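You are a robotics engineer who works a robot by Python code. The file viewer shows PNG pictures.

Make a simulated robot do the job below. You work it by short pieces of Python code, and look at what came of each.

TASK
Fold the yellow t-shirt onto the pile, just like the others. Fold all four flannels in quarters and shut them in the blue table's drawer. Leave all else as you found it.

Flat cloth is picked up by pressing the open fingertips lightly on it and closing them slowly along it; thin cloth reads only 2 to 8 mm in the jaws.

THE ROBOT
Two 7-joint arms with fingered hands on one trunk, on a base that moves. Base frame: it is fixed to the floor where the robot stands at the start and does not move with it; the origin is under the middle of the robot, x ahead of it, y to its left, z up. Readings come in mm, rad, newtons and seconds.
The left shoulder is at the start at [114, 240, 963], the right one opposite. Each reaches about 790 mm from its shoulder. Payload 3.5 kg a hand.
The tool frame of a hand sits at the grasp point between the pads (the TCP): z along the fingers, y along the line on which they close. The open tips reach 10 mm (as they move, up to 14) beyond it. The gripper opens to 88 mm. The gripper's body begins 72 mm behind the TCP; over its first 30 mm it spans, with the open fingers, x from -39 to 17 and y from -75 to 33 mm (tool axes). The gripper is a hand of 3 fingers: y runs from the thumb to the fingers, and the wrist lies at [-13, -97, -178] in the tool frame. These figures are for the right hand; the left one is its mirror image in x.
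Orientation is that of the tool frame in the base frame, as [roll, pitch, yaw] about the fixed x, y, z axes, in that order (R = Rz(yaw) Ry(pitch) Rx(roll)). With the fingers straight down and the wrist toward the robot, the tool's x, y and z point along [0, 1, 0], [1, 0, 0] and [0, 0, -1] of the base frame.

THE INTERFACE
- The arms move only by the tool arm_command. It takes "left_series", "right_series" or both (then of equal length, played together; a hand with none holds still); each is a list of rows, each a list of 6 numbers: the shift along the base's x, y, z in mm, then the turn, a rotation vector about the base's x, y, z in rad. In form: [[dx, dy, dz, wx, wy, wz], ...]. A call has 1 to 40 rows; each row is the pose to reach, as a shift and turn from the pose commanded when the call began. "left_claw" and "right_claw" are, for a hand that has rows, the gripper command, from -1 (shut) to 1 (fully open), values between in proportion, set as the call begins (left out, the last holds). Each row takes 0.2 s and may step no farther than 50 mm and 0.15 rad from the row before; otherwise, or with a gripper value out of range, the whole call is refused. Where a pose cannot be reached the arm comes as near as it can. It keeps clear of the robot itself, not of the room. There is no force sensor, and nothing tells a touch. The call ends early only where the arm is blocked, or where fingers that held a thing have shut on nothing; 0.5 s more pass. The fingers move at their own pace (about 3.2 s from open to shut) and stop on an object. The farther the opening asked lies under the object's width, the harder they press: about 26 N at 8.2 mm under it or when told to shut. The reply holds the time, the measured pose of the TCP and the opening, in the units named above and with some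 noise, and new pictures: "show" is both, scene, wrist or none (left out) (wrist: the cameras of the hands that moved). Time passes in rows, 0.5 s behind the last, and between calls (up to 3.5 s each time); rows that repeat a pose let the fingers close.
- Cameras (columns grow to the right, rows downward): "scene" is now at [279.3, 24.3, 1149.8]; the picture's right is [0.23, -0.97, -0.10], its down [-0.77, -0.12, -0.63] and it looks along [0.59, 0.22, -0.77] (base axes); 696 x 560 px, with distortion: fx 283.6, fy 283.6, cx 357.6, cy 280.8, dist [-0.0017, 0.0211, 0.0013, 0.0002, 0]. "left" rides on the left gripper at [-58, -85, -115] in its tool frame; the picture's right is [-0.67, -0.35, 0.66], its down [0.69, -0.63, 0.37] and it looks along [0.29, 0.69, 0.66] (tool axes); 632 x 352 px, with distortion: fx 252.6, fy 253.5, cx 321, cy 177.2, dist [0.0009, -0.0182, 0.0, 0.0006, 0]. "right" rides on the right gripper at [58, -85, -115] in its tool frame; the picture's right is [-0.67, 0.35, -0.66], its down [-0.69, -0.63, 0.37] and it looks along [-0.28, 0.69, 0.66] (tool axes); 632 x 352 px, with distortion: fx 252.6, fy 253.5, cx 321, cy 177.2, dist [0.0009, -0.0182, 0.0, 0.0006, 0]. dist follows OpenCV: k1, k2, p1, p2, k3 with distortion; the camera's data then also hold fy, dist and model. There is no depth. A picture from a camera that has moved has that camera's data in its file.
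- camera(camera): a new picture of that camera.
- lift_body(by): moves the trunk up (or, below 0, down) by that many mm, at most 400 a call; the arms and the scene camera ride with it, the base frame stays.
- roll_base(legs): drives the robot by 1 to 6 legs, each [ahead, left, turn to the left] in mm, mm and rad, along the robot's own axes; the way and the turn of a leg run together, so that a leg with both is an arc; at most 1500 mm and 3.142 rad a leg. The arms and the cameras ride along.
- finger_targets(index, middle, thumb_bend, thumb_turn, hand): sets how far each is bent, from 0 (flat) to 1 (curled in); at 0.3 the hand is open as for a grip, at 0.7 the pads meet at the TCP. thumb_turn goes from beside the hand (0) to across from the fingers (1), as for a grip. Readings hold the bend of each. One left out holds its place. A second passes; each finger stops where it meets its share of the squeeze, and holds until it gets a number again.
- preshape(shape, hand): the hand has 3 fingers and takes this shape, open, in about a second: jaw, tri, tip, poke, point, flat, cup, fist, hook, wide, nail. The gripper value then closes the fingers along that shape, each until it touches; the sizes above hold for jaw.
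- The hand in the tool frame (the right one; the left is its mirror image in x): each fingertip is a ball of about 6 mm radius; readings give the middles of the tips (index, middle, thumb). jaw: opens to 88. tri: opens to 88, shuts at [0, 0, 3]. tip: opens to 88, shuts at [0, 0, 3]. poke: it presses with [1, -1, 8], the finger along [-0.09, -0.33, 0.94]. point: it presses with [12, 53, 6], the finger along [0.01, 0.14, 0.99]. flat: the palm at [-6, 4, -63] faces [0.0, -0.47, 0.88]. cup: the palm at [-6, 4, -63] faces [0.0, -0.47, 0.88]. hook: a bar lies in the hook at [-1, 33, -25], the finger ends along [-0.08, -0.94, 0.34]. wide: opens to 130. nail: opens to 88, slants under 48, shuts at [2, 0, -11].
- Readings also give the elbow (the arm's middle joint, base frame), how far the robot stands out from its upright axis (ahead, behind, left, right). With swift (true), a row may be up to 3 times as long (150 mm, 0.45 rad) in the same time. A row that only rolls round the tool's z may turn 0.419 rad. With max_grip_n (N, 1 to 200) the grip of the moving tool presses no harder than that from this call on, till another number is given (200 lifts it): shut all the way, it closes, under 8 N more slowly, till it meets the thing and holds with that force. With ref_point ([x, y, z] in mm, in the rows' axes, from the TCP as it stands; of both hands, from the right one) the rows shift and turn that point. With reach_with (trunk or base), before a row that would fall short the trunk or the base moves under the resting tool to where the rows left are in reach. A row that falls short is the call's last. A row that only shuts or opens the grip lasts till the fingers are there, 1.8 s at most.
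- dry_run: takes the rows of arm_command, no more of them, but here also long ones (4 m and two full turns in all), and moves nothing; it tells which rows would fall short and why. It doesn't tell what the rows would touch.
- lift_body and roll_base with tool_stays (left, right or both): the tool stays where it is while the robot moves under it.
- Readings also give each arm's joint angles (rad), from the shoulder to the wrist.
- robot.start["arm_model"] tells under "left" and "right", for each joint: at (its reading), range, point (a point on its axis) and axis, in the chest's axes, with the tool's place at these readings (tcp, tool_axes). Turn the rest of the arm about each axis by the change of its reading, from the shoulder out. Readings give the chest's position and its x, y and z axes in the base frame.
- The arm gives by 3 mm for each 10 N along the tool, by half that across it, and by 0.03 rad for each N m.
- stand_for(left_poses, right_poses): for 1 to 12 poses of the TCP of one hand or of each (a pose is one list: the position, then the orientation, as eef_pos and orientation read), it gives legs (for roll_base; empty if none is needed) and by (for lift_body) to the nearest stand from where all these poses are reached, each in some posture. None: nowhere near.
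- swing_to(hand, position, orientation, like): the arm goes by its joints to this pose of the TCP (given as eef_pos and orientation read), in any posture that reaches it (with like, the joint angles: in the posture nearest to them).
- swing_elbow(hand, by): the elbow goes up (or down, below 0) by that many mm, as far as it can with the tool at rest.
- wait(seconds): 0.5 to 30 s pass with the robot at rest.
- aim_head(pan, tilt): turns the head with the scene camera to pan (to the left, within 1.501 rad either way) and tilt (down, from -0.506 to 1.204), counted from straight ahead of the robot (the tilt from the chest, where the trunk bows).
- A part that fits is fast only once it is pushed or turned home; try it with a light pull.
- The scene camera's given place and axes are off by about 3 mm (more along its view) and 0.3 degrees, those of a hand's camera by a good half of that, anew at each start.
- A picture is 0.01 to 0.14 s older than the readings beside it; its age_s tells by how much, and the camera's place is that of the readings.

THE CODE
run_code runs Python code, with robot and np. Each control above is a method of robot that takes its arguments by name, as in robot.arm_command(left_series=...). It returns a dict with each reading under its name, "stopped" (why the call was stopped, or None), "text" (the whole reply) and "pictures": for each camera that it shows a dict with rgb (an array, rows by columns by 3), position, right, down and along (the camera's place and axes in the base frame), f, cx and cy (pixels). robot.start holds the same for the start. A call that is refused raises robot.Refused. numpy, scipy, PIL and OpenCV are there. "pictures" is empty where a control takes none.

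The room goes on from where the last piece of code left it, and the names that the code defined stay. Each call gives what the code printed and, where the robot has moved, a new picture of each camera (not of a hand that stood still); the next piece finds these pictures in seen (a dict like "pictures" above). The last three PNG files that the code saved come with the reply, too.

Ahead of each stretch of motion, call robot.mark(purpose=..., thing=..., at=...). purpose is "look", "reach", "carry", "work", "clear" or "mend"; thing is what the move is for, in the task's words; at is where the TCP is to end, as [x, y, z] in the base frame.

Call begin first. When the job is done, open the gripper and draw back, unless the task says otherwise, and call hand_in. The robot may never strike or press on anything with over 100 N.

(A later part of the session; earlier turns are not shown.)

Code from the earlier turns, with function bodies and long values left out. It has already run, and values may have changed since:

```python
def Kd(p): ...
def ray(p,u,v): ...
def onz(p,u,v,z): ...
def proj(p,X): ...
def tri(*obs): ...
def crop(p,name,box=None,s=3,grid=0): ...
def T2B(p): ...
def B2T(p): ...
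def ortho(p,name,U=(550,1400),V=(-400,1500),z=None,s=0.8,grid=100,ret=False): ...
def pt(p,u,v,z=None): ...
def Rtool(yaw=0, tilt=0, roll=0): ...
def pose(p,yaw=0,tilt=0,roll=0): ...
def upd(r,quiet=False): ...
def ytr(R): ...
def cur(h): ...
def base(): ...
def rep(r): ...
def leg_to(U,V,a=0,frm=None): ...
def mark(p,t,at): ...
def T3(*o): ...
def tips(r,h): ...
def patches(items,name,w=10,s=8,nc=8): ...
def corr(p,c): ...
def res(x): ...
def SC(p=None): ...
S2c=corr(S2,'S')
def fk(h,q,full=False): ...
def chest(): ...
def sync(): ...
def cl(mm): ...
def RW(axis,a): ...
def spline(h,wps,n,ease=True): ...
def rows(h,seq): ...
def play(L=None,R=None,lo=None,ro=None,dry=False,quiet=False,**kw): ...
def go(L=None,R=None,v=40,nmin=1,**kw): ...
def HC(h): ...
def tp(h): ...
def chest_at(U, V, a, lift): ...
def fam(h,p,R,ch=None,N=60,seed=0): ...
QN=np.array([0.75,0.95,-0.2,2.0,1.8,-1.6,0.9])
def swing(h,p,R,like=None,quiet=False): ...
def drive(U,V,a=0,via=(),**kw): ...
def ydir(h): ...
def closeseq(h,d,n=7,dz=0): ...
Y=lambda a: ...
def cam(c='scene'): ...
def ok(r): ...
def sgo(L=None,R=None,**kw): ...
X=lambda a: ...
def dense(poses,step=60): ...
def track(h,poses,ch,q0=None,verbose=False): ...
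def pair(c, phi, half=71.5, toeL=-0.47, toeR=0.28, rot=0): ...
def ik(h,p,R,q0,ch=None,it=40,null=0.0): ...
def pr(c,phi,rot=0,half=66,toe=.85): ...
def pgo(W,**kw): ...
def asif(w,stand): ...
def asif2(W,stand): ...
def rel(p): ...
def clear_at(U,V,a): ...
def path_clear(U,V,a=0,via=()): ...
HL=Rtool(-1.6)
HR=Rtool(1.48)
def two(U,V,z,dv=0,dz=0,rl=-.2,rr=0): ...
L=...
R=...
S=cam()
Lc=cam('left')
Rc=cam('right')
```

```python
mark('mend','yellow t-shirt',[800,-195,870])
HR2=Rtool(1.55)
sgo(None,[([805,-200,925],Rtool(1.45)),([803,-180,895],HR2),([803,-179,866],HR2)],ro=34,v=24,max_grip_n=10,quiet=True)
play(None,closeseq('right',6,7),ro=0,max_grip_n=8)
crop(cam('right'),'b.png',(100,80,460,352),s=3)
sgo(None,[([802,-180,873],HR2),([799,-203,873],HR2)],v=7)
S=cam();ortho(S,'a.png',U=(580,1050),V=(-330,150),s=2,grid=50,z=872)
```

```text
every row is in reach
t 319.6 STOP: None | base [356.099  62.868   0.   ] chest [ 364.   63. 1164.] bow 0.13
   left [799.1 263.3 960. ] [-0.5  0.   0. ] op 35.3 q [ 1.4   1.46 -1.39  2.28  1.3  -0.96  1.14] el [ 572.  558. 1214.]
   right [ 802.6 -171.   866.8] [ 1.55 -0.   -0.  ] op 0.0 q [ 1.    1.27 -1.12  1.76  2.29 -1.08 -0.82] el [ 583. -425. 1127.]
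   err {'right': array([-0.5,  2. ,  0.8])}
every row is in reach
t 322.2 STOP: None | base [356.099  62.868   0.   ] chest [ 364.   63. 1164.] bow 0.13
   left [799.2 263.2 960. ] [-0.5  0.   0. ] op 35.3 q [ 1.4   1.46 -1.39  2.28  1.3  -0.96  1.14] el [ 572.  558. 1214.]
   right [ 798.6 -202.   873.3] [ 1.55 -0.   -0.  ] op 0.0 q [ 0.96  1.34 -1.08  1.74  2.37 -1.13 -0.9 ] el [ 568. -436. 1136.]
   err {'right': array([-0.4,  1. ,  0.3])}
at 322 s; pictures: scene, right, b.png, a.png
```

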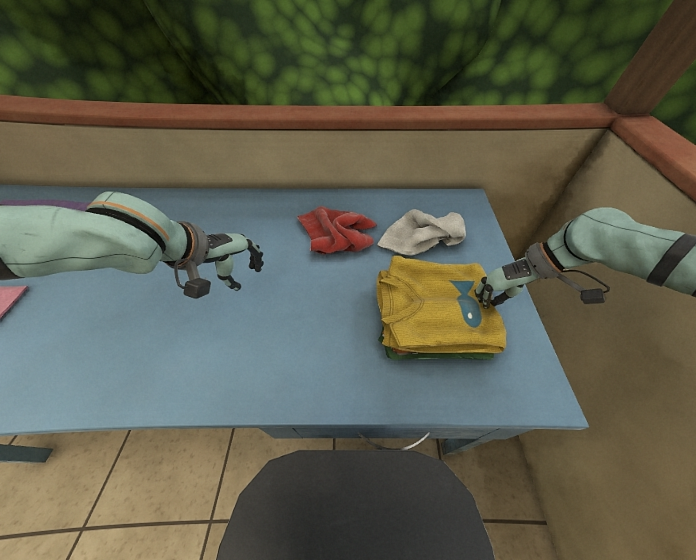

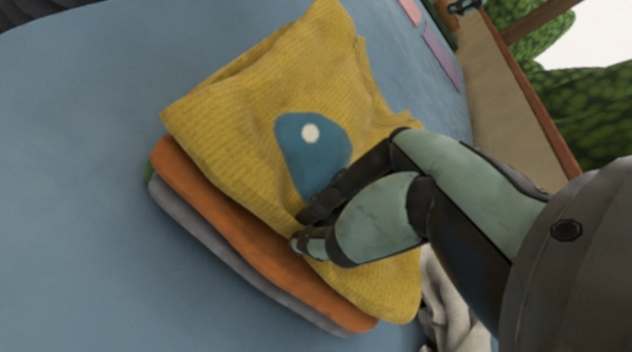

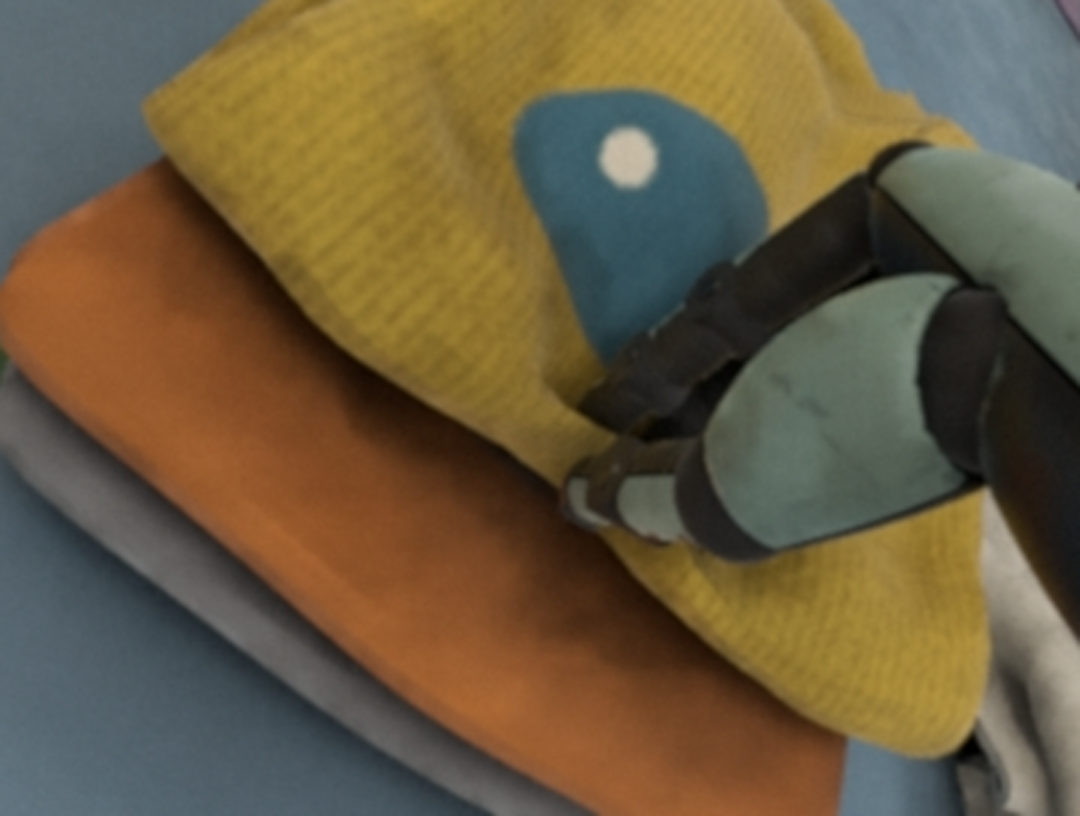

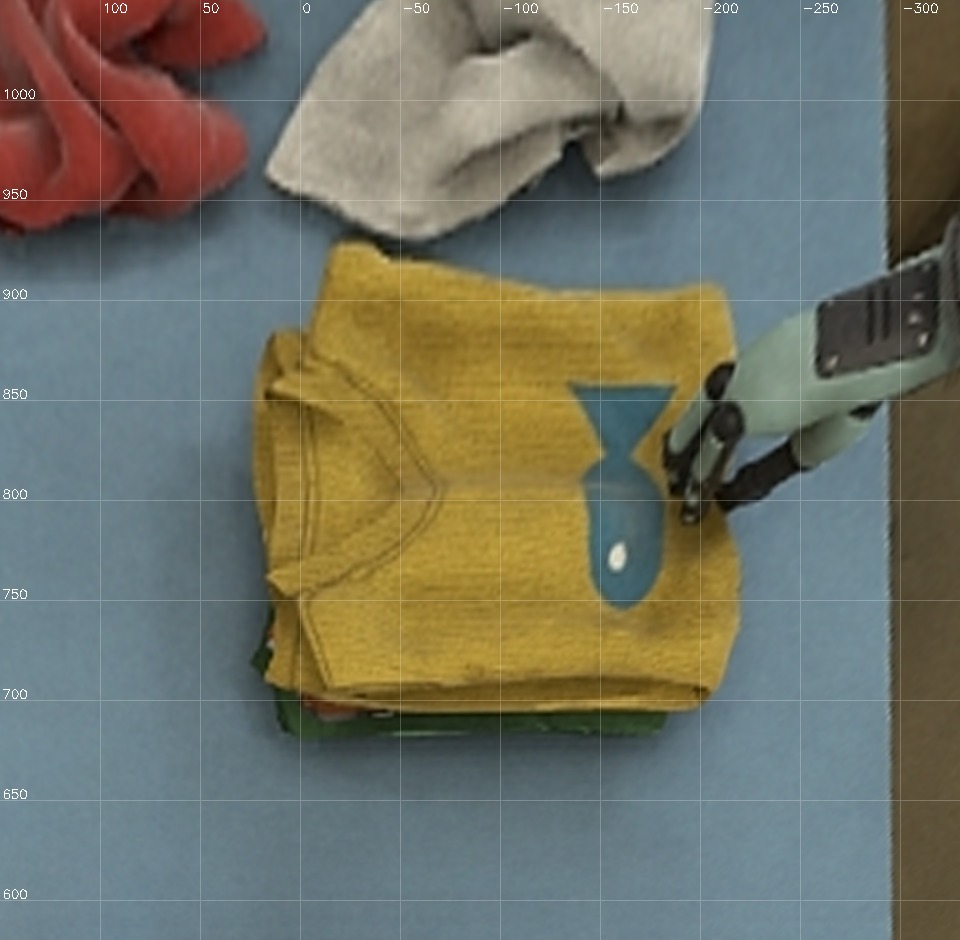

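```python
mark('clear','yellow t-shirt',[830,-260,960])
R=[(np.array([799,V,z]),HR2) for V,z in((-202,870),(-201,868),(-200,868),(-200,868),(-200,868),(-200,868),(-200,870),(-201,888),(-205,915))]
play(None,R,ro=32,max_grip_n=15,quiet=True)
sgo(None,[([830,-260,965],Rtool(1.1))])
S=cam();ortho(S,'a.png',U=(580,1050),V=(-330,150),s=2,grid=50,z=876)
Lc=cam('left');crop(Lc,'b.png',(380,0,632,100),s=5,grid=20)
```

```text
every row is in reach
t 325.6 STOP: None | base [356.099  62.868   0.002] chest [ 364.   63. 1162.] bow 0.13
   left [798.9 262.8 960.2] [-0.5  0.   0. ] op 35.3 q [ 1.4   1.46 -1.39  2.28  1.31 -0.97  1.14] el [ 572.  558. 1213.]
   right [ 830.  -259.6  965.5] [ 1.1  0.  -0. ] op 32.8 q [ 1.07  1.58 -1.06  1.78  2.4  -1.03 -0.56] el [ 531. -454. 1197.]
   err {'right': array([0. , 0.4, 0.5])}
at 326 s; pictures: scene, right, a.png, b.png
```

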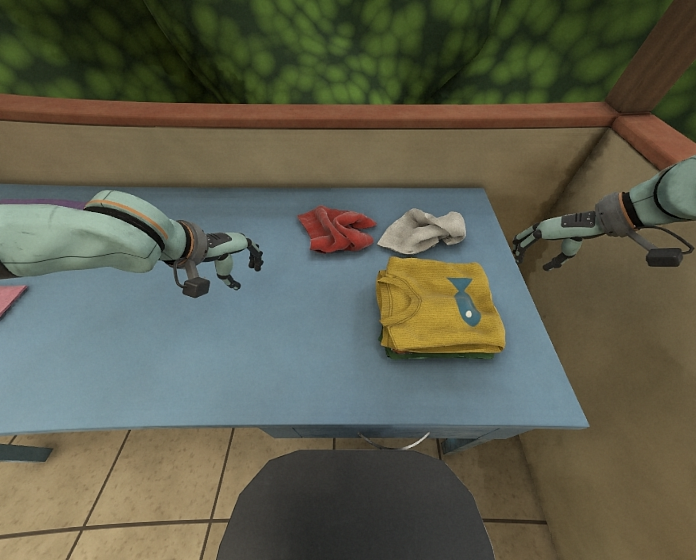

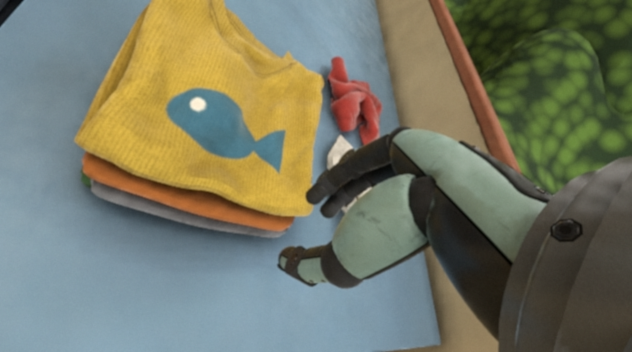

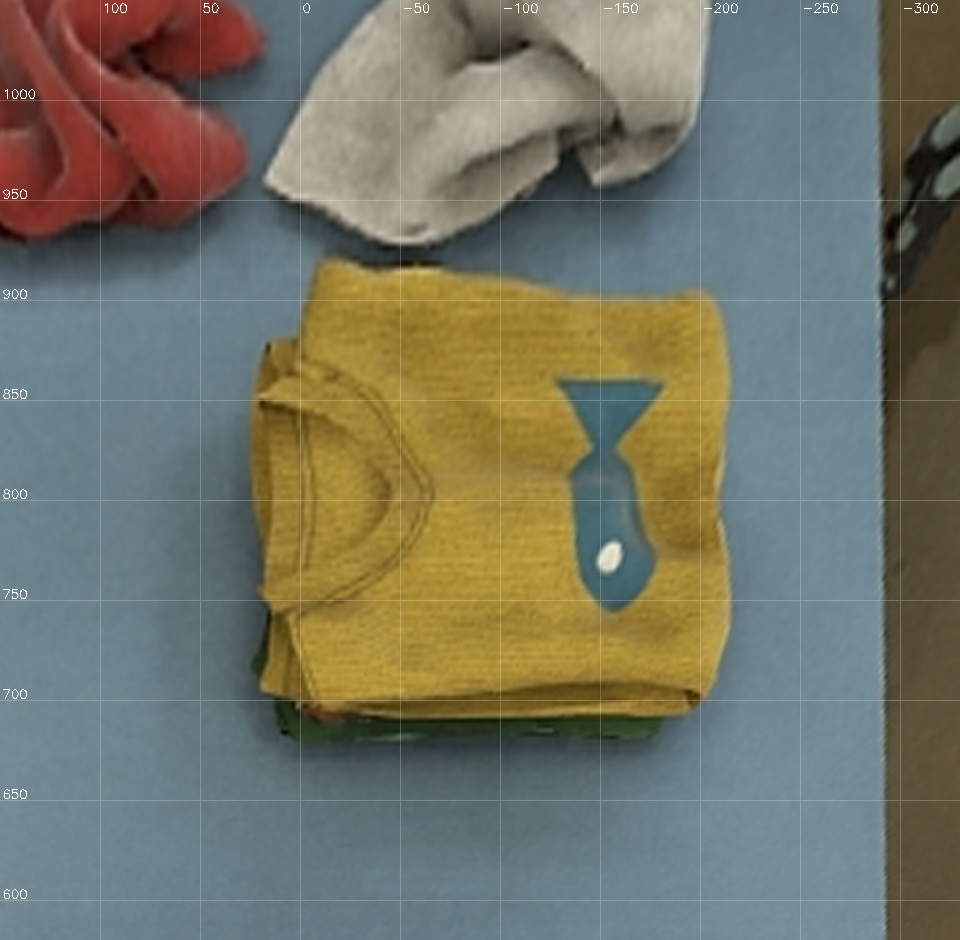

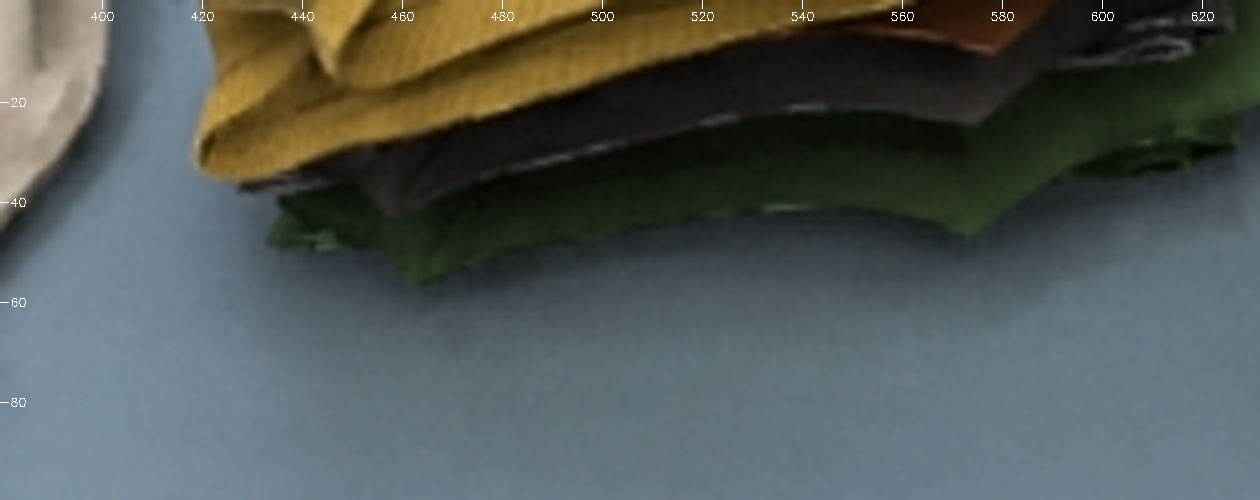

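```python
def avgcam(c='scene',n=4):
    ps=[cam(c) for i in range(n)]; p=dict(ps[0]); p['rgb']=np.mean([q['rgb'] for q in ps],0).astype('u1')
    for k in('position','right','down','along'): p[k]=np.mean([q[k] for q in ps],0)
    return p
S=avgcam();Lc=avgcam('left');Rc=avgcam('right')
crop(S,'a.png',(290,195,475,262),s=8,grid=10);crop(Lc,'b.png',(260,0,420,180),s=6,grid=10);crop(Rc,'c.png',(300,40,420,180),s=6,grid=10)
```

```text
at 326 s; pictures: a.png, b.png, c.png
```

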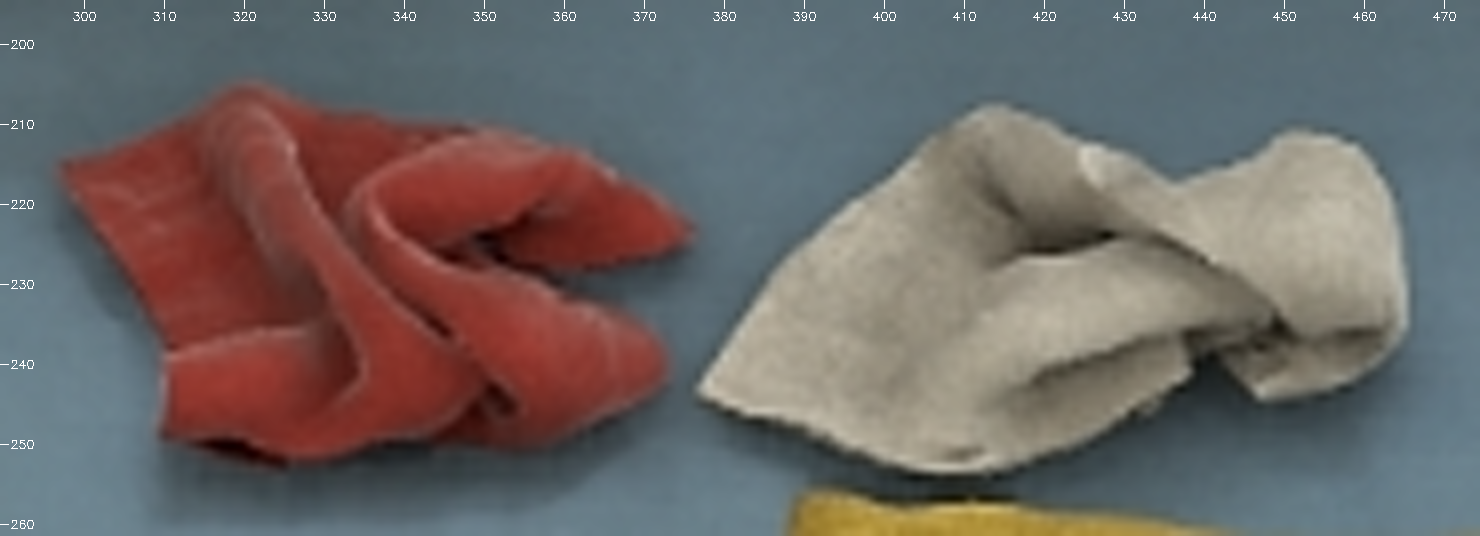

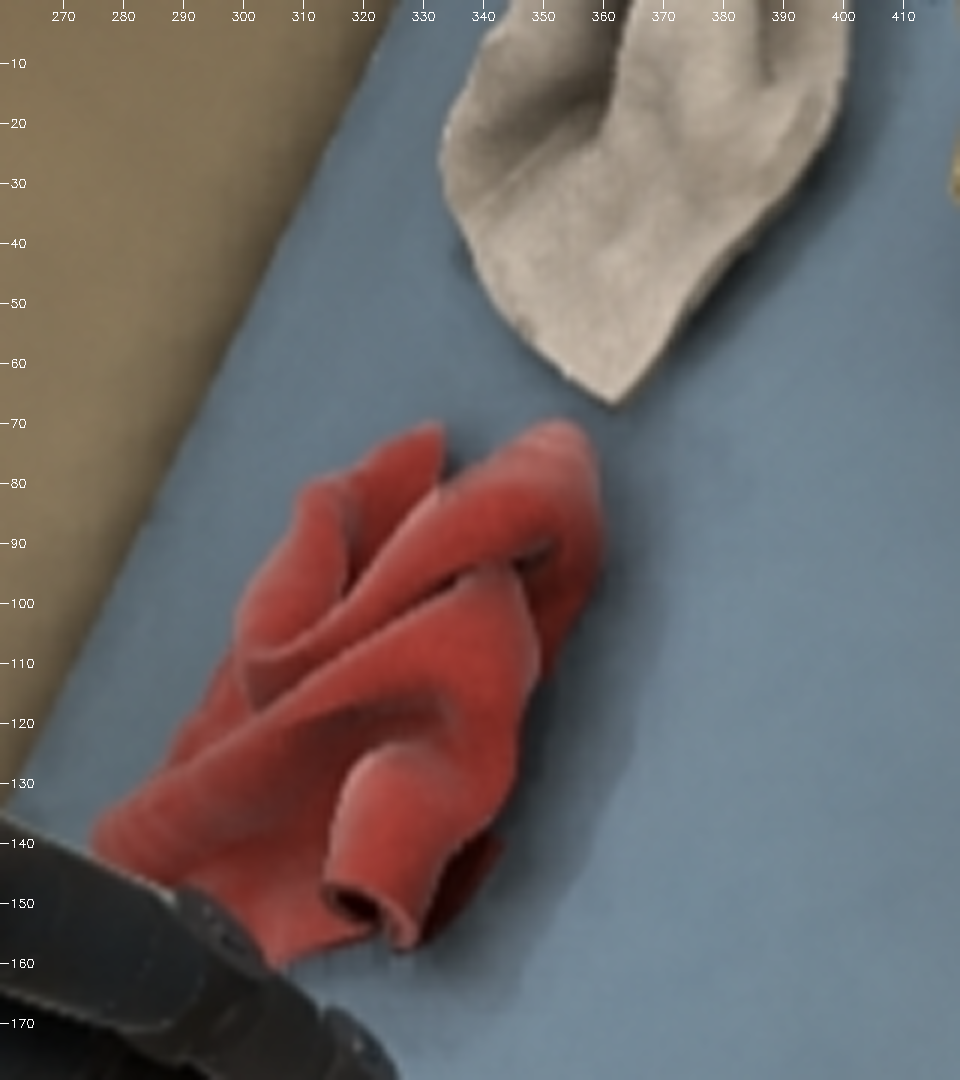

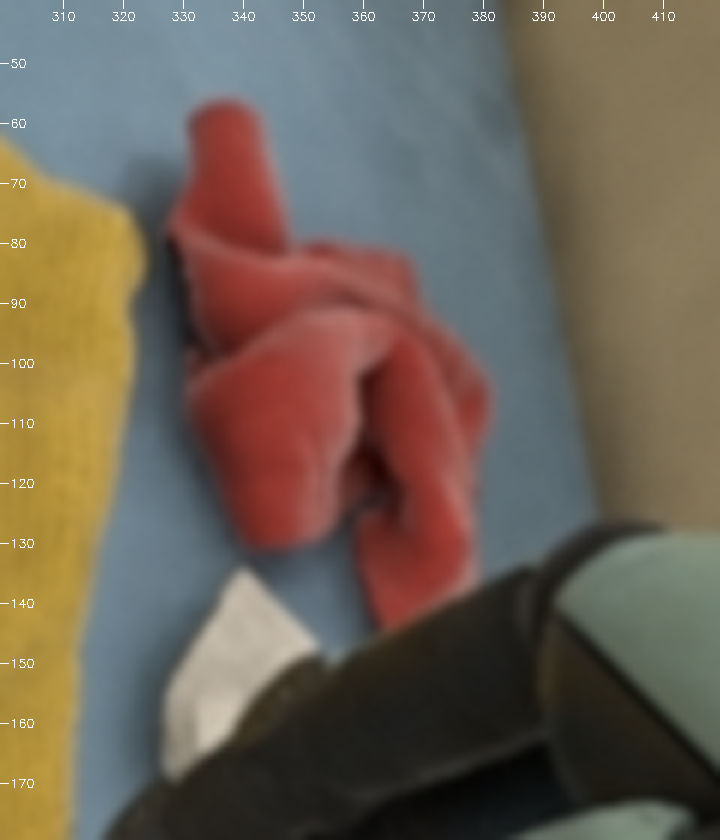

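```python
print('B',T3((S,376,224),(Lc,333,70.5)),'A',T3((S,297,215),(S2c,433,200)),'C',T3((S,376.5,243.5),(Lc,362,67),(Rc,340,134)))
print('B back',T3((S,361,213.5),(Lc,311,81)),'B near',pt(S,360,228,806),pt(S,350,225,806),'Ahump',T3((S,321,205),(Lc,274.5,139)),'Aedge',pt(S,310,237,805),pt(S,312,210,806))
ortho(S,'a.png',U=(950,1280),V=(-300,300),s=2.4,grid=50,z=810)
for lift in(0,30,60,90):
    ch=chest_at(360,130,0,lift)
    print(lift,[track('left',[([900,240,900],Rtool(y)),([1125,210,811],Rtool(y))],ch,QN) for y in(0,-.4,-.7)],[track('right',[([900,0,900],Rtool(y)),([1100,40,815],Rtool(y))],ch,QN) for y in(0,.4,.7,1.0)])
```

```text
B (array([1100. ,   11.5,  808.7]), [0.7, 0.7]) A (array([1136.2,  241.1,  808.5]), [1.2, 1.2]) C (array([1025.4,   11.8,  806.9]), [1.1, 1.2, 0.6])
B back (array([1110.8,   54.3,  836.9]), [1.1, 1.1]) B near [1087.075   57.173  806.   ] [1099.214   85.678  806.   ] Ahump (array([1177.9,  174.7,  814.6]), [1.3, 1.3]) Aedge [1051.397  194.779  805.   ] [1163.69   200.575  806.   ]
0 ['  0.0/0.33', '  0.0/0.37', '  0.1/0.42'] ['  0.0/0.32', '  0.0/0.37', '  0.0/0.43', '  0.1/0.48']
30 ['  0.1/0.36', '  0.1/0.40', '  0.0/0.46'] ['  0.0/0.35', '  0.0/0.40', '  0.1/0.46', '  0.0/0.51']
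60 ['  0.3/0.39', '  0.0/0.44', '  0.3/0.31'] ['  0.1/0.38', '  0.1/0.44', '  0.2/0.49', '  0.0/0.42']
90 ['  0.2/0.34', '  2.0/0.16', ' 14.4/0.16'] ['  0.2/0.43', '  0.3/0.48', '  0.1/0.51', ' 10.7/0.16']
at 326 s; pictures: a.png
```

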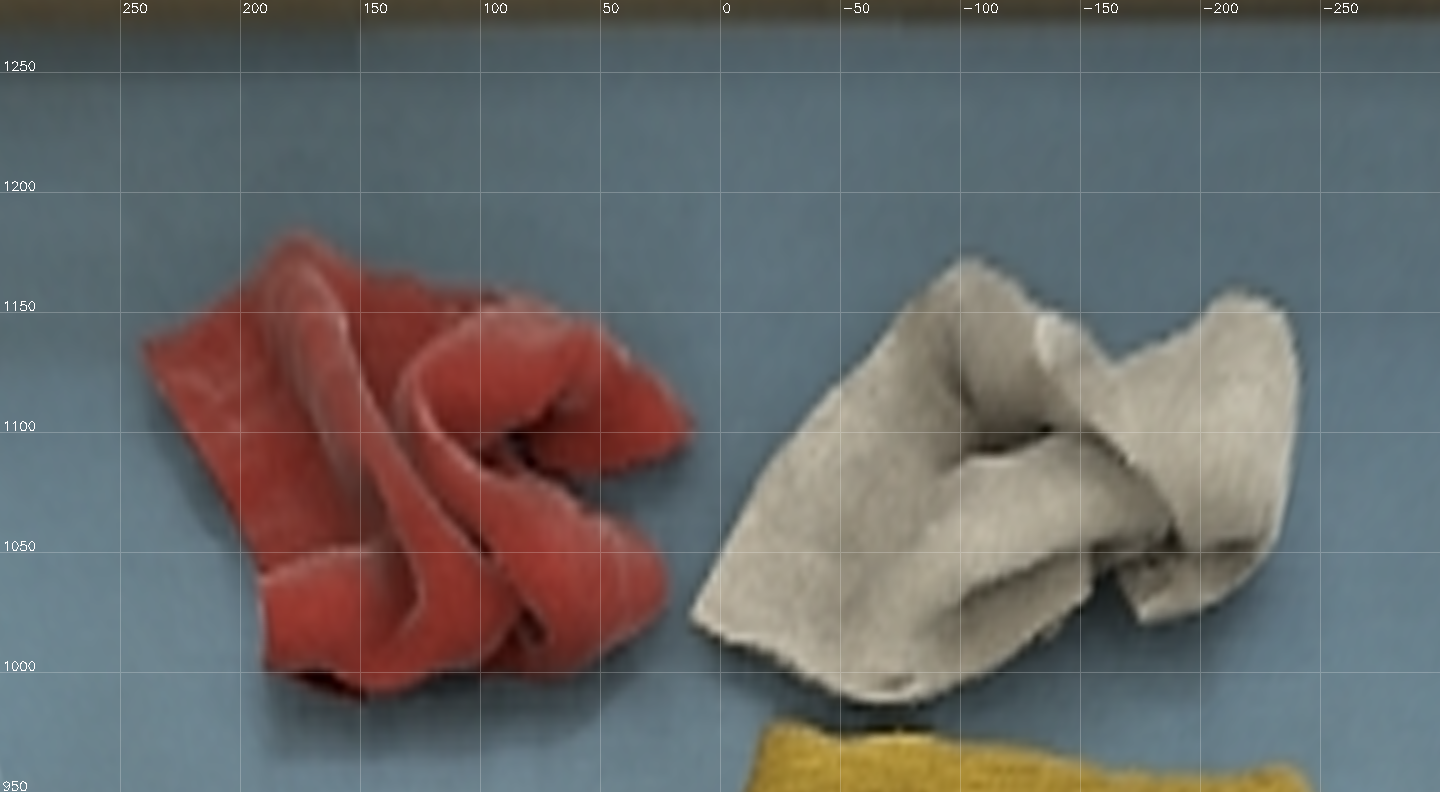

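```python
def lift(by,**kw):
    r=upd(robot.lift_body(by=by,**kw)); sync()
    if r['stopped']: print(r['text'])
mark('reach','red flannel',[1127,215,811])
B=(356,135,0); print(path_clear(*B).min()); drive(*B)
AL=Rtool(-.3);AR=Rtool(.2)
sgo([([1030,225,1000],AL)],[([1020,25,1005],AR)],lo=30,ro=36)
lift(-110)
sgo([([1120,216,875],AL),([1127,215,845],AL)],[([1092,33,885],AR),([1098,34,860],AR)])
```

```text
12.752976260753826
t 327.2 STOP: None | base [356.176 135.729   0.   ] chest [ 364.  137. 1162.] bow 0.13
   left [799.3 335.7 959.6] [-0.5  0.   0. ] op 35.3 q [ 1.4   1.46 -1.39  2.28  1.31 -0.97  1.13] el [ 573.  629. 1213.]
   right [ 829.3 -186.7  965.9] [ 1.1 -0.  -0. ] op 32.8 q [ 1.08  1.58 -1.06  1.78  2.4  -1.04 -0.56] el [ 530. -382. 1197.]
every row is in reach
t 329.6 STOP: None | base [356.178 135.413   0.   ] chest [ 366.  135. 1162.] bow 0.13
   left [1030.1  223.1  999.7] [-0.3  -0.01  0.  ] op 30.6 q [ 1.65  0.69 -1.37  1.14  1.63 -1.12  0.91] el [ 715.  445. 1195.]
   right [1020.1   23.3 1004.8] [0.2 0.  0. ] op 35.6 q [ 1.65  0.78 -1.38  1.26  1.57 -1.17  1.09] el [ 708. -198. 1202.]
   err {'left': array([ 0.1, -1.9, -0.3]), 'right': array([ 0.1, -1.7, -0.2])}
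t 331.6 STOP: None | base [356.273 135.382   0.   ] chest [ 412.  135. 1042.] bow 0.28
   left [1029.4  223.3  892.8] [-0.3 -0.   0. ] op 30.6 q [ 1.6   0.79 -1.    1.45  1.48 -1.48  1.12] el [ 751.  479. 1025.]
   right [1018.7   22.8  897. ] [0.2 0.  0. ] op 35.6 q [ 1.61  0.88 -1.03  1.55  1.48 -1.51  1.27] el [ 743. -231. 1036.]
every row is in reach
t 333.5 STOP: None | base [356.273 135.382   0.   ] chest [ 413.  135. 1042.] bow 0.29
   left [1128.   215.5  842.6] [-0.3 -0.   0. ] op 30.6 q [ 1.68  0.44 -0.96  0.65  1.42 -1.18  0.57] el [ 771.  372. 1015.]
   right [1099.9   34.3  857.7] [ 0.2 -0.   0. ] op 35.6 q [ 1.63  0.63 -1.02  1.02  1.4  -1.31  0.93] el [ 765. -160. 1016.]
   err {'left': array([ 1. ,  0.5, -2.4]), 'right': array([ 1.9,  0.3, -2.3])}
at 333 s; pictures: scene, right, left
```

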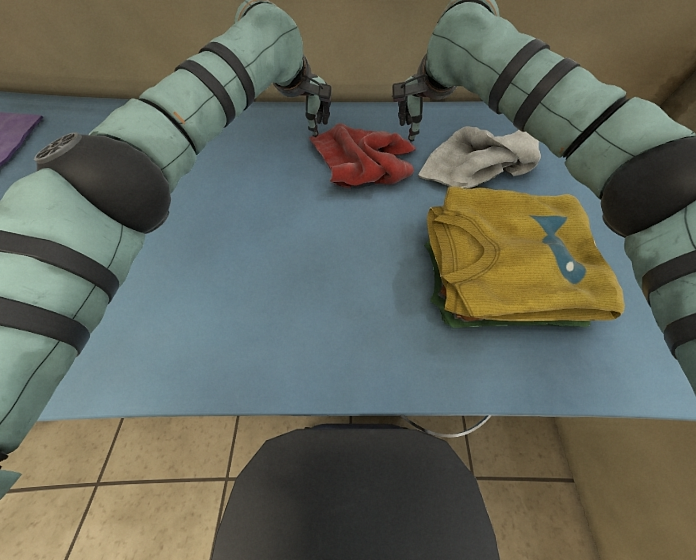

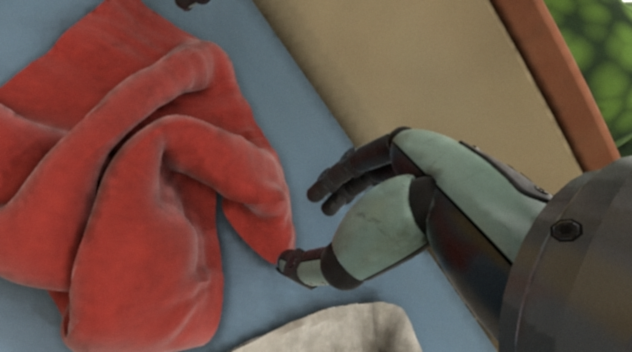

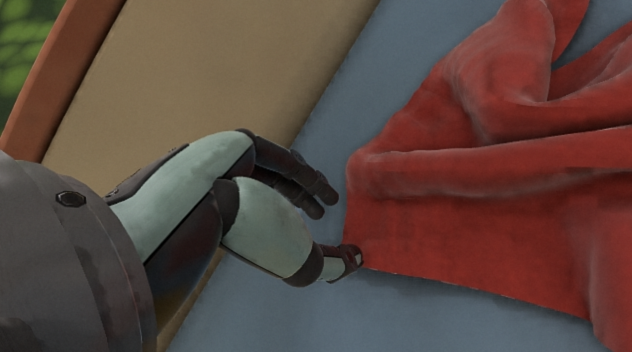

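```python
sgo([([1126,216,810],AL)],[([1098,31,813],AR)],v=12,quiet=True)
mark('work','red flannel',[1000,340,1100])
play(closeseq('left',0,8),closeseq('right',0,8),lo=0,ro=0,max_grip_n=12)
sgo([([1115,222,870],AL)],[([1100,22,870],AR)],v=16)
```

```text
every row is in reach
t 338.5 STOP: None | base [356.273 135.382   0.   ] chest [ 410.  135. 1042.] bow 0.28
   left [1126.3  217.2  812.3] [-0.3  0.   0. ] op 0.0 q [ 1.64  0.41 -0.96  0.61  1.38 -1.11  0.53] el [769. 368. 999.]
   right [1099.2   31.6  812.9] [0.2 0.  0. ] op 0.0 q [ 1.56  0.6  -1.03  0.99  1.32 -1.21  0.9 ] el [ 763. -158.  992.]
   err {'left': array([0.3, 1.2, 2.3]), 'right': array([ 1.2,  0.6, -0.1])}
every row is in reach
t 340.5 STOP: None | base [356.273 135.382   0.   ] chest [ 413.  135. 1043.] bow 0.28
   left [1115.1  222.2  867.1] [-0.3 -0.   0. ] op 0.0 q [ 1.67  0.53 -0.96  0.82  1.44 -1.27  0.68] el [ 770.  399. 1022.]
   right [1101.3   23.2  867.5] [ 0.2 -0.   0. ] op 0.0 q [ 1.63  0.65 -0.99  1.02  1.41 -1.33  0.9 ] el [ 764. -166. 1019.]
   err {'left': array([ 0.1,  0.2, -2.9]), 'right': array([ 1.3,  1.2, -2.5])}
at 341 s; pictures: scene, right, left
```

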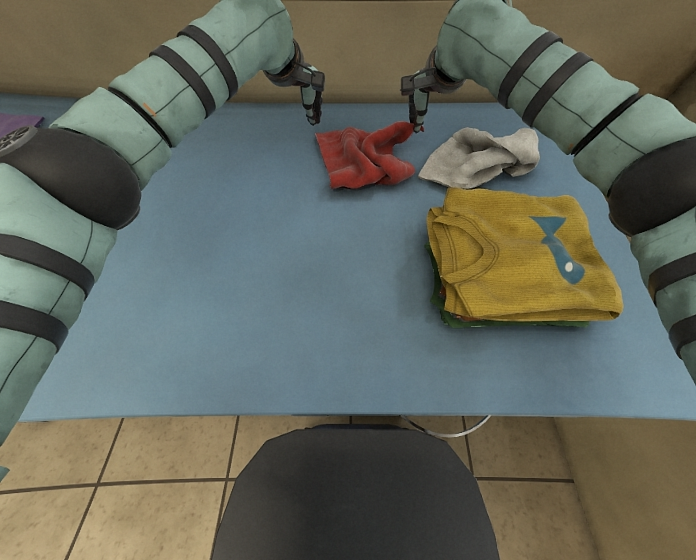

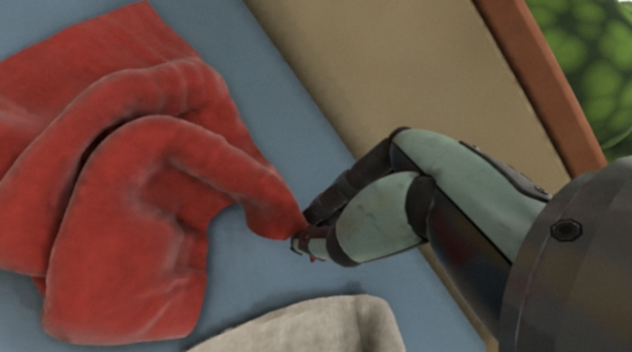

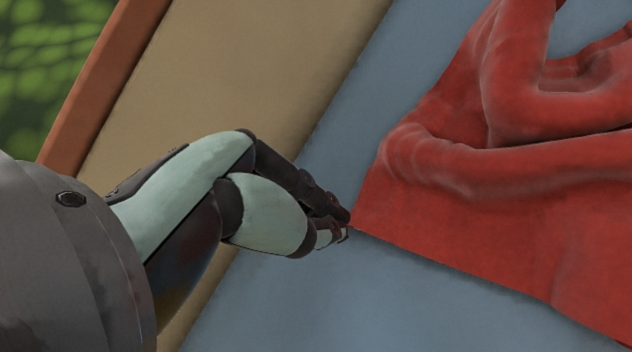

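```python
Lc=cam('left');Rc=cam('right');S=cam()
A_,e=T3((Lc,348,226),(Rc,148,1),(S,315,134));print(A_,e,pt(Lc,450,266,806),pt(Lc,378,155,807))
mark('mend','red flannel',[A_[0],A_[1]-35,811])
AL=Rtool(-1.15,.03); d=np.array([np.cos(-1.15),np.sin(-1.15)])
th=A_[:2]+[-14,-13]; g=np.r_[th+27*d,808]; print(th,g)
sgo([(g+[0,0,45],AL),(g+[0,0,25],AL),(g,AL)],None,lo=42,v=22,quiet=True)
print(tp('left'))
play(closeseq('left',14,9),None,lo=0,max_grip_n=15)
sgo([([1112,205,865],AL)],None,v=16)
```

```text
[1154.1  229.9  807.4] [2.7, 3.2, 0.7] [1069.283  205.69   806.   ] [1166.147  162.87   807.   ]
[1140.1  216.9] [1151.129  192.255  808.   ]
left hand would fall short: row 5, 6, 7, 8, 9, 10, 11, 12, 13, 14, 15, 16 (row 5: the arm is stretched; short by 7.0 mm and 0.07 rad; no clear posture reaches the last pose from here; it does with the base 200.0 mm ahead and 0.0 to the left; with reach_with the robot looks for a place from which the rows are in reach)
Traceback (most recent call last):
  File "code103", line 6, in <module>
    sgo([(g+[0,0,45],AL),(g+[0,0,25],AL),(g,AL)],None,lo=42,v=22,quiet=True)
    ~~~^^^^^^^^^^^^^^^^^^^^^^^^^^^^^^^^^^^^^^^^^^^^^^^^^^^^^^^^^^^^^^^^^^^^^
  File "code25", line 4, in sgo
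    if not ok(go(L,R,dry=True,**k2)): raise RuntimeError('dry run fails')
                                      ^^^^^^^^^^^^^^^^^^^^^^^^^^^^^^^^^^^
RuntimeError: dry run fails
at 341 s; pictures: scene
```

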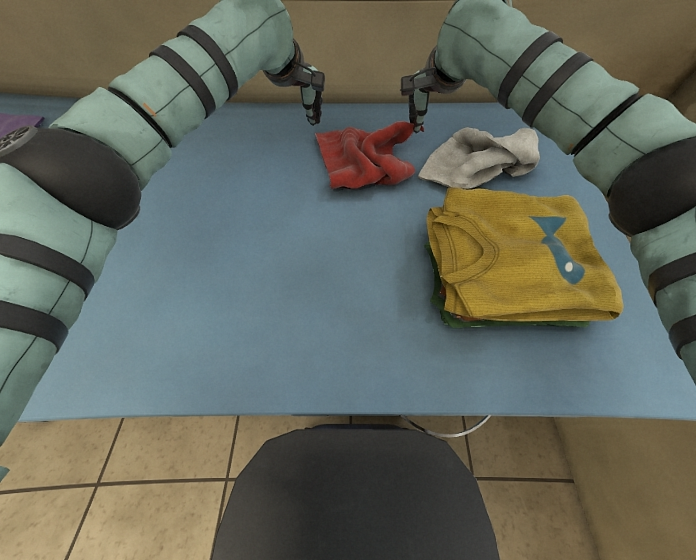

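```python
AL=Rtool(-.3); g=np.array([1123,200,808.])
sgo([(g+[0,0,40],AL),(g+[0,0,20],AL),(g,AL)],None,lo=40,v=9,quiet=True)
print(tp('left'))
play(closeseq('left',0,9),None,lo=0,max_grip_n=15)
crop(cam('left'),'a.png',(220,100,520,352),s=3)
sgo([([1108,205,860],AL)],None,v=16)
```

```text
every row is in reach
[[1148.   187.3  809.3]
 [1152.3  201.7  809.2]
 [1099.1  206.8  810. ]]
t 347.0 STOP: None | base [356.273 135.382   0.   ] chest [ 411.  134. 1043.] bow 0.28
   left [1124.2  199.6  811.3] [-0.3  0.   0. ] op 0.7 q [ 1.65  0.37 -0.97  0.59  1.37 -1.1   0.55] el [ 768.  357. 1001.]
   right [1100.2   22.7  868. ] [0.2 0.  0. ] op 0.0 q [ 1.62  0.64 -0.99  1.02  1.41 -1.32  0.9 ] el [ 765. -165. 1019.]
   err {'left': array([ 1.2, -0.4,  3.3])}
every row is in reach
t 348.2 STOP: None | base [356.273 135.382   0.   ] chest [ 413.  135. 1043.] bow 0.28
   left [1108.3  206.1  858. ] [-0.3  0.   0. ] op 0.0 q [ 1.65  0.51 -0.95  0.86  1.4  -1.28  0.74] el [ 769.  395. 1014.]
   right [1100.9   23.1  867.8] [ 0.2 -0.   0. ] op 0.0 q [ 1.63  0.65 -0.99  1.02  1.41 -1.33  0.9 ] el [ 764. -166. 1019.]
   err {'left': array([ 0.3,  1.1, -2. ])}
at 348 s; pictures: scene, left, a.png
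```

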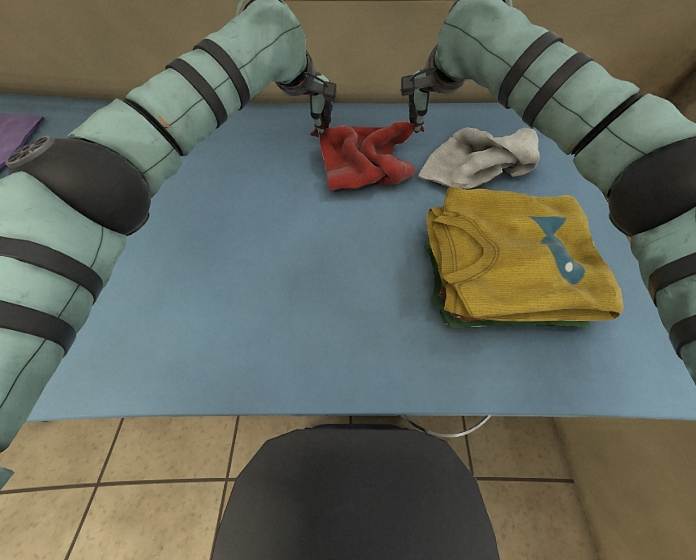

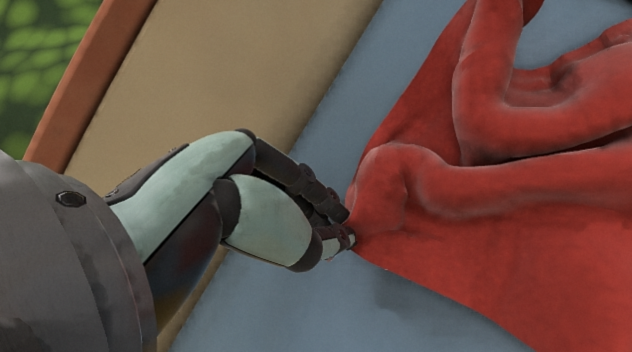

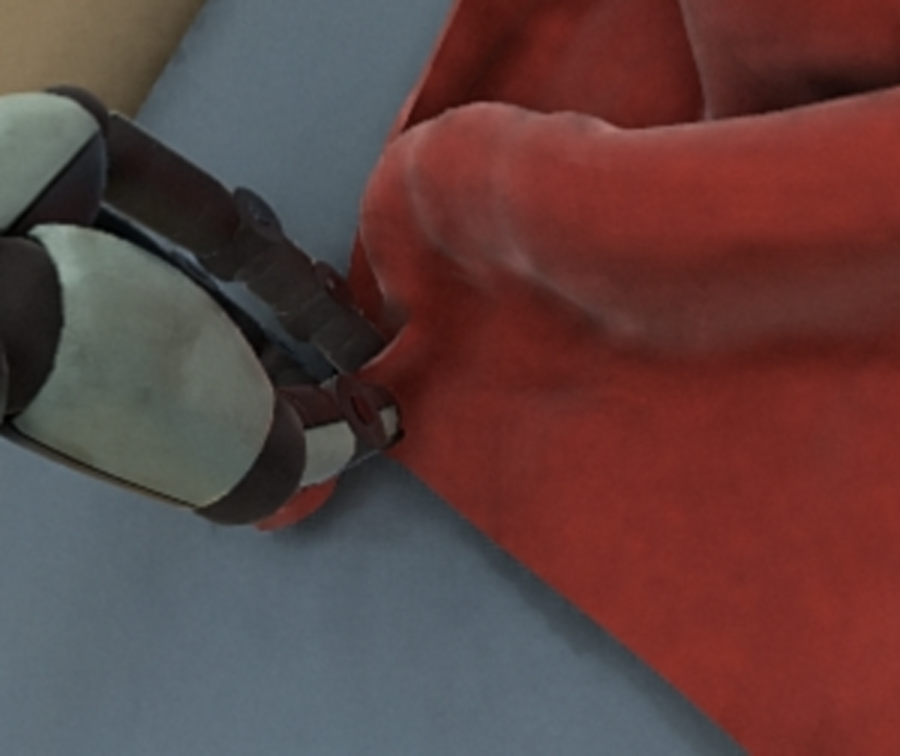

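```python
mark('work','red flannel',[850,440,1110])
sgo([([1070,228,930],AL),([990,245,1000],Rtool(-.25))],[([1068,22,935],AR),([990,27,1000],Rtool(.25))],v=28,quiet=True)
lift(110)
B=(340,330,0);print(path_clear(*B).min());drive(*B)
```

```text
every row is in reach
t 353.1 STOP: None | base [356.178 135.413   0.   ] chest [ 366.  135. 1163.] bow 0.13
   left [ 991.2  245.2 1106.3] [-0.25 -0.   -0.  ] op 0.0 q [ 1.61  0.79 -0.97  1.35  1.66 -1.61  1.12] el [ 704.  478. 1204.]
   right [ 991.9   27.8 1105.3] [ 0.25 -0.   -0.01] op 0.0 q [ 1.62  0.79 -0.99  1.35  1.66 -1.6   1.12] el [ 705. -206. 1205.]
29.770426238019127
t 355.2 STOP: None | base [334.63  329.436   0.009] chest [ 349.  332. 1163.] bow 0.13
   left [ 974.   442.9 1107.9] [-0.25 -0.   -0.  ] op 0.0 q [ 1.61  0.8  -0.97  1.35  1.67 -1.61  1.12] el [ 686.  673. 1204.]
   right [ 974.7  225.6 1107.8] [ 0.25 -0.   -0.  ] op 0.0 q [ 1.62  0.79 -0.99  1.36  1.66 -1.6   1.13] el [ 689.  -11. 1206.]
at 355 s; pictures: scene, right, left
```

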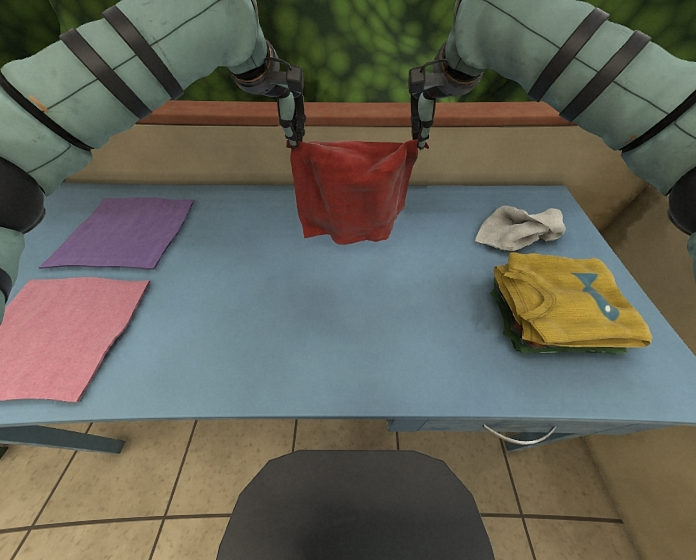

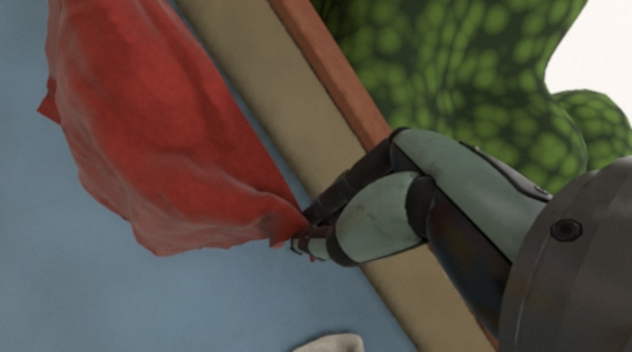

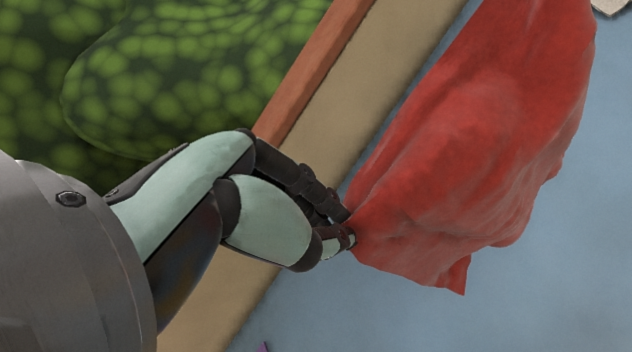

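```python
S=avgcam();Lc=avgcam('left');Rc=avgcam('right')
crop(S,'a.png',(275,115,445,260),s=6,grid=10);crop(Lc,'b.png',(320,0,632,310),s=3,grid=20);crop(Rc,'c.png',(10,0,350,290),s=3,grid=20)
```

```text
at 359 s; pictures: a.png, b.png, c.png
```

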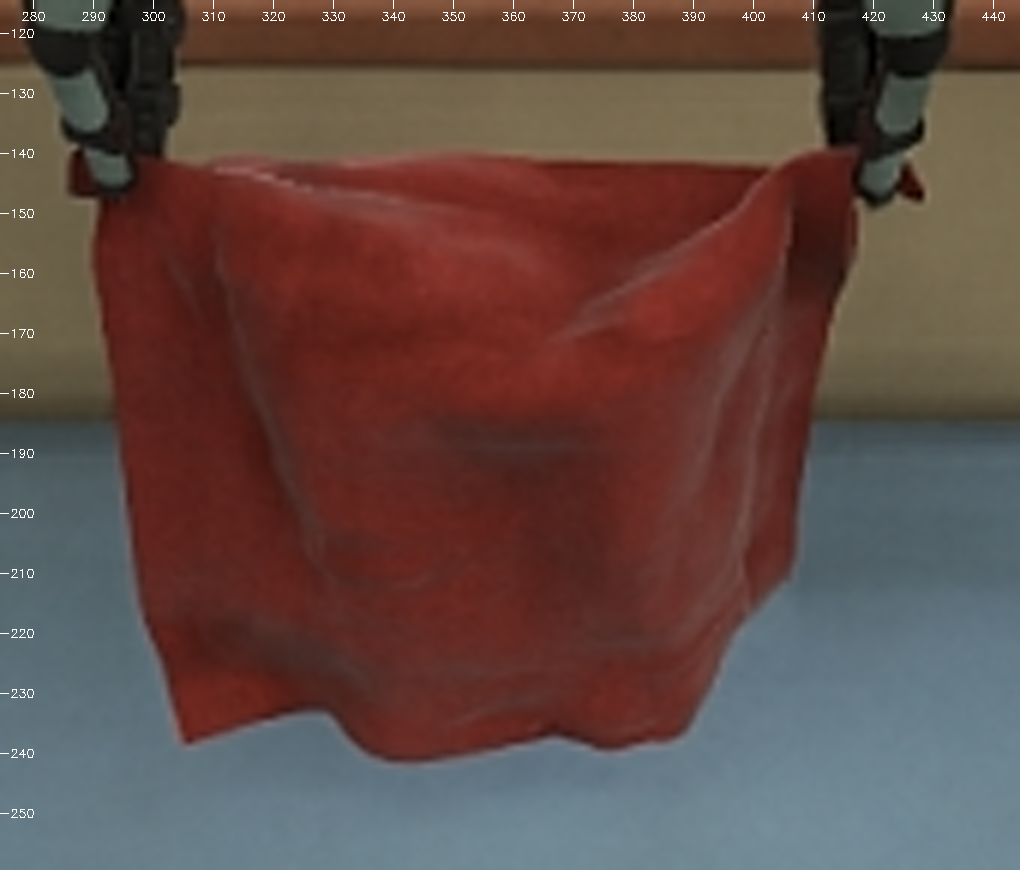

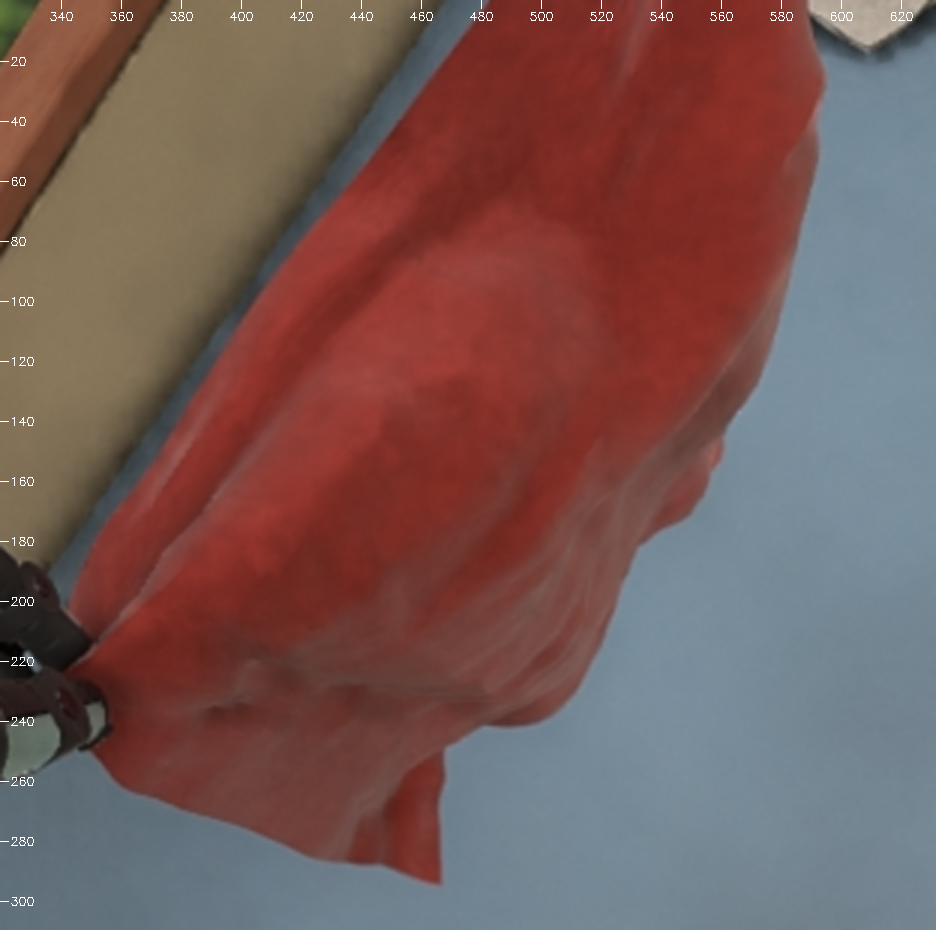

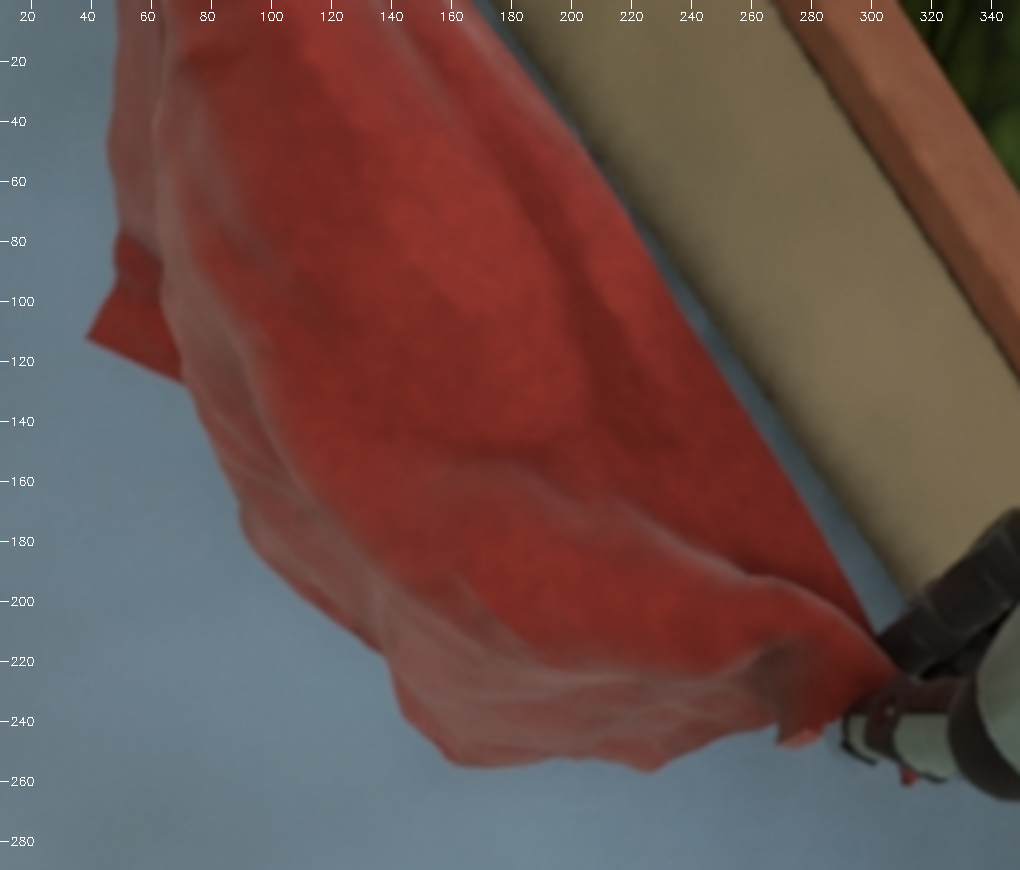

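```python
print(T3((S,305,238.5),(Lc,466,294),(Rc,38,112)),T3((S,389,237),(Rc,163,255)),T3((S,406.5,211),(Rc,270,248)),T3((S,340,241),(Lc,510,232),(Rc,90,175)))
def sbs(U,V,z,half,rot=0,yl=-.25,yr=.25): return (np.array([U,V+half,z],float),Y(rot)@Rtool(yl)),(np.array([U,V-half,z],float),Y(rot)@Rtool(yr))
W=[sbs(1040,334,1100,112),sbs(1030,334,1070,112),sbs(960,334,1030,112,.1),sbs(880,334,960,112,0),sbs(810,334,880,112,-.15),sbs(750,334,828,112,-.25)]
r=go([w[0] for w in W],[w[1] for w in W],dry=True)
```

```text
(array([947. , 450.7, 889.1]), [1.0, 1.5, 1.3]) (array([963.5, 255.8, 879. ]), [1.3, 1.3]) (array([1090.9,  182.5,  854.7]), [14.2, 14.2]) (array([952.6, 369.9, 879.1]), [2.8, 3.8, 3.8])
every row is in reach
at 359 s; pictures: scene
```

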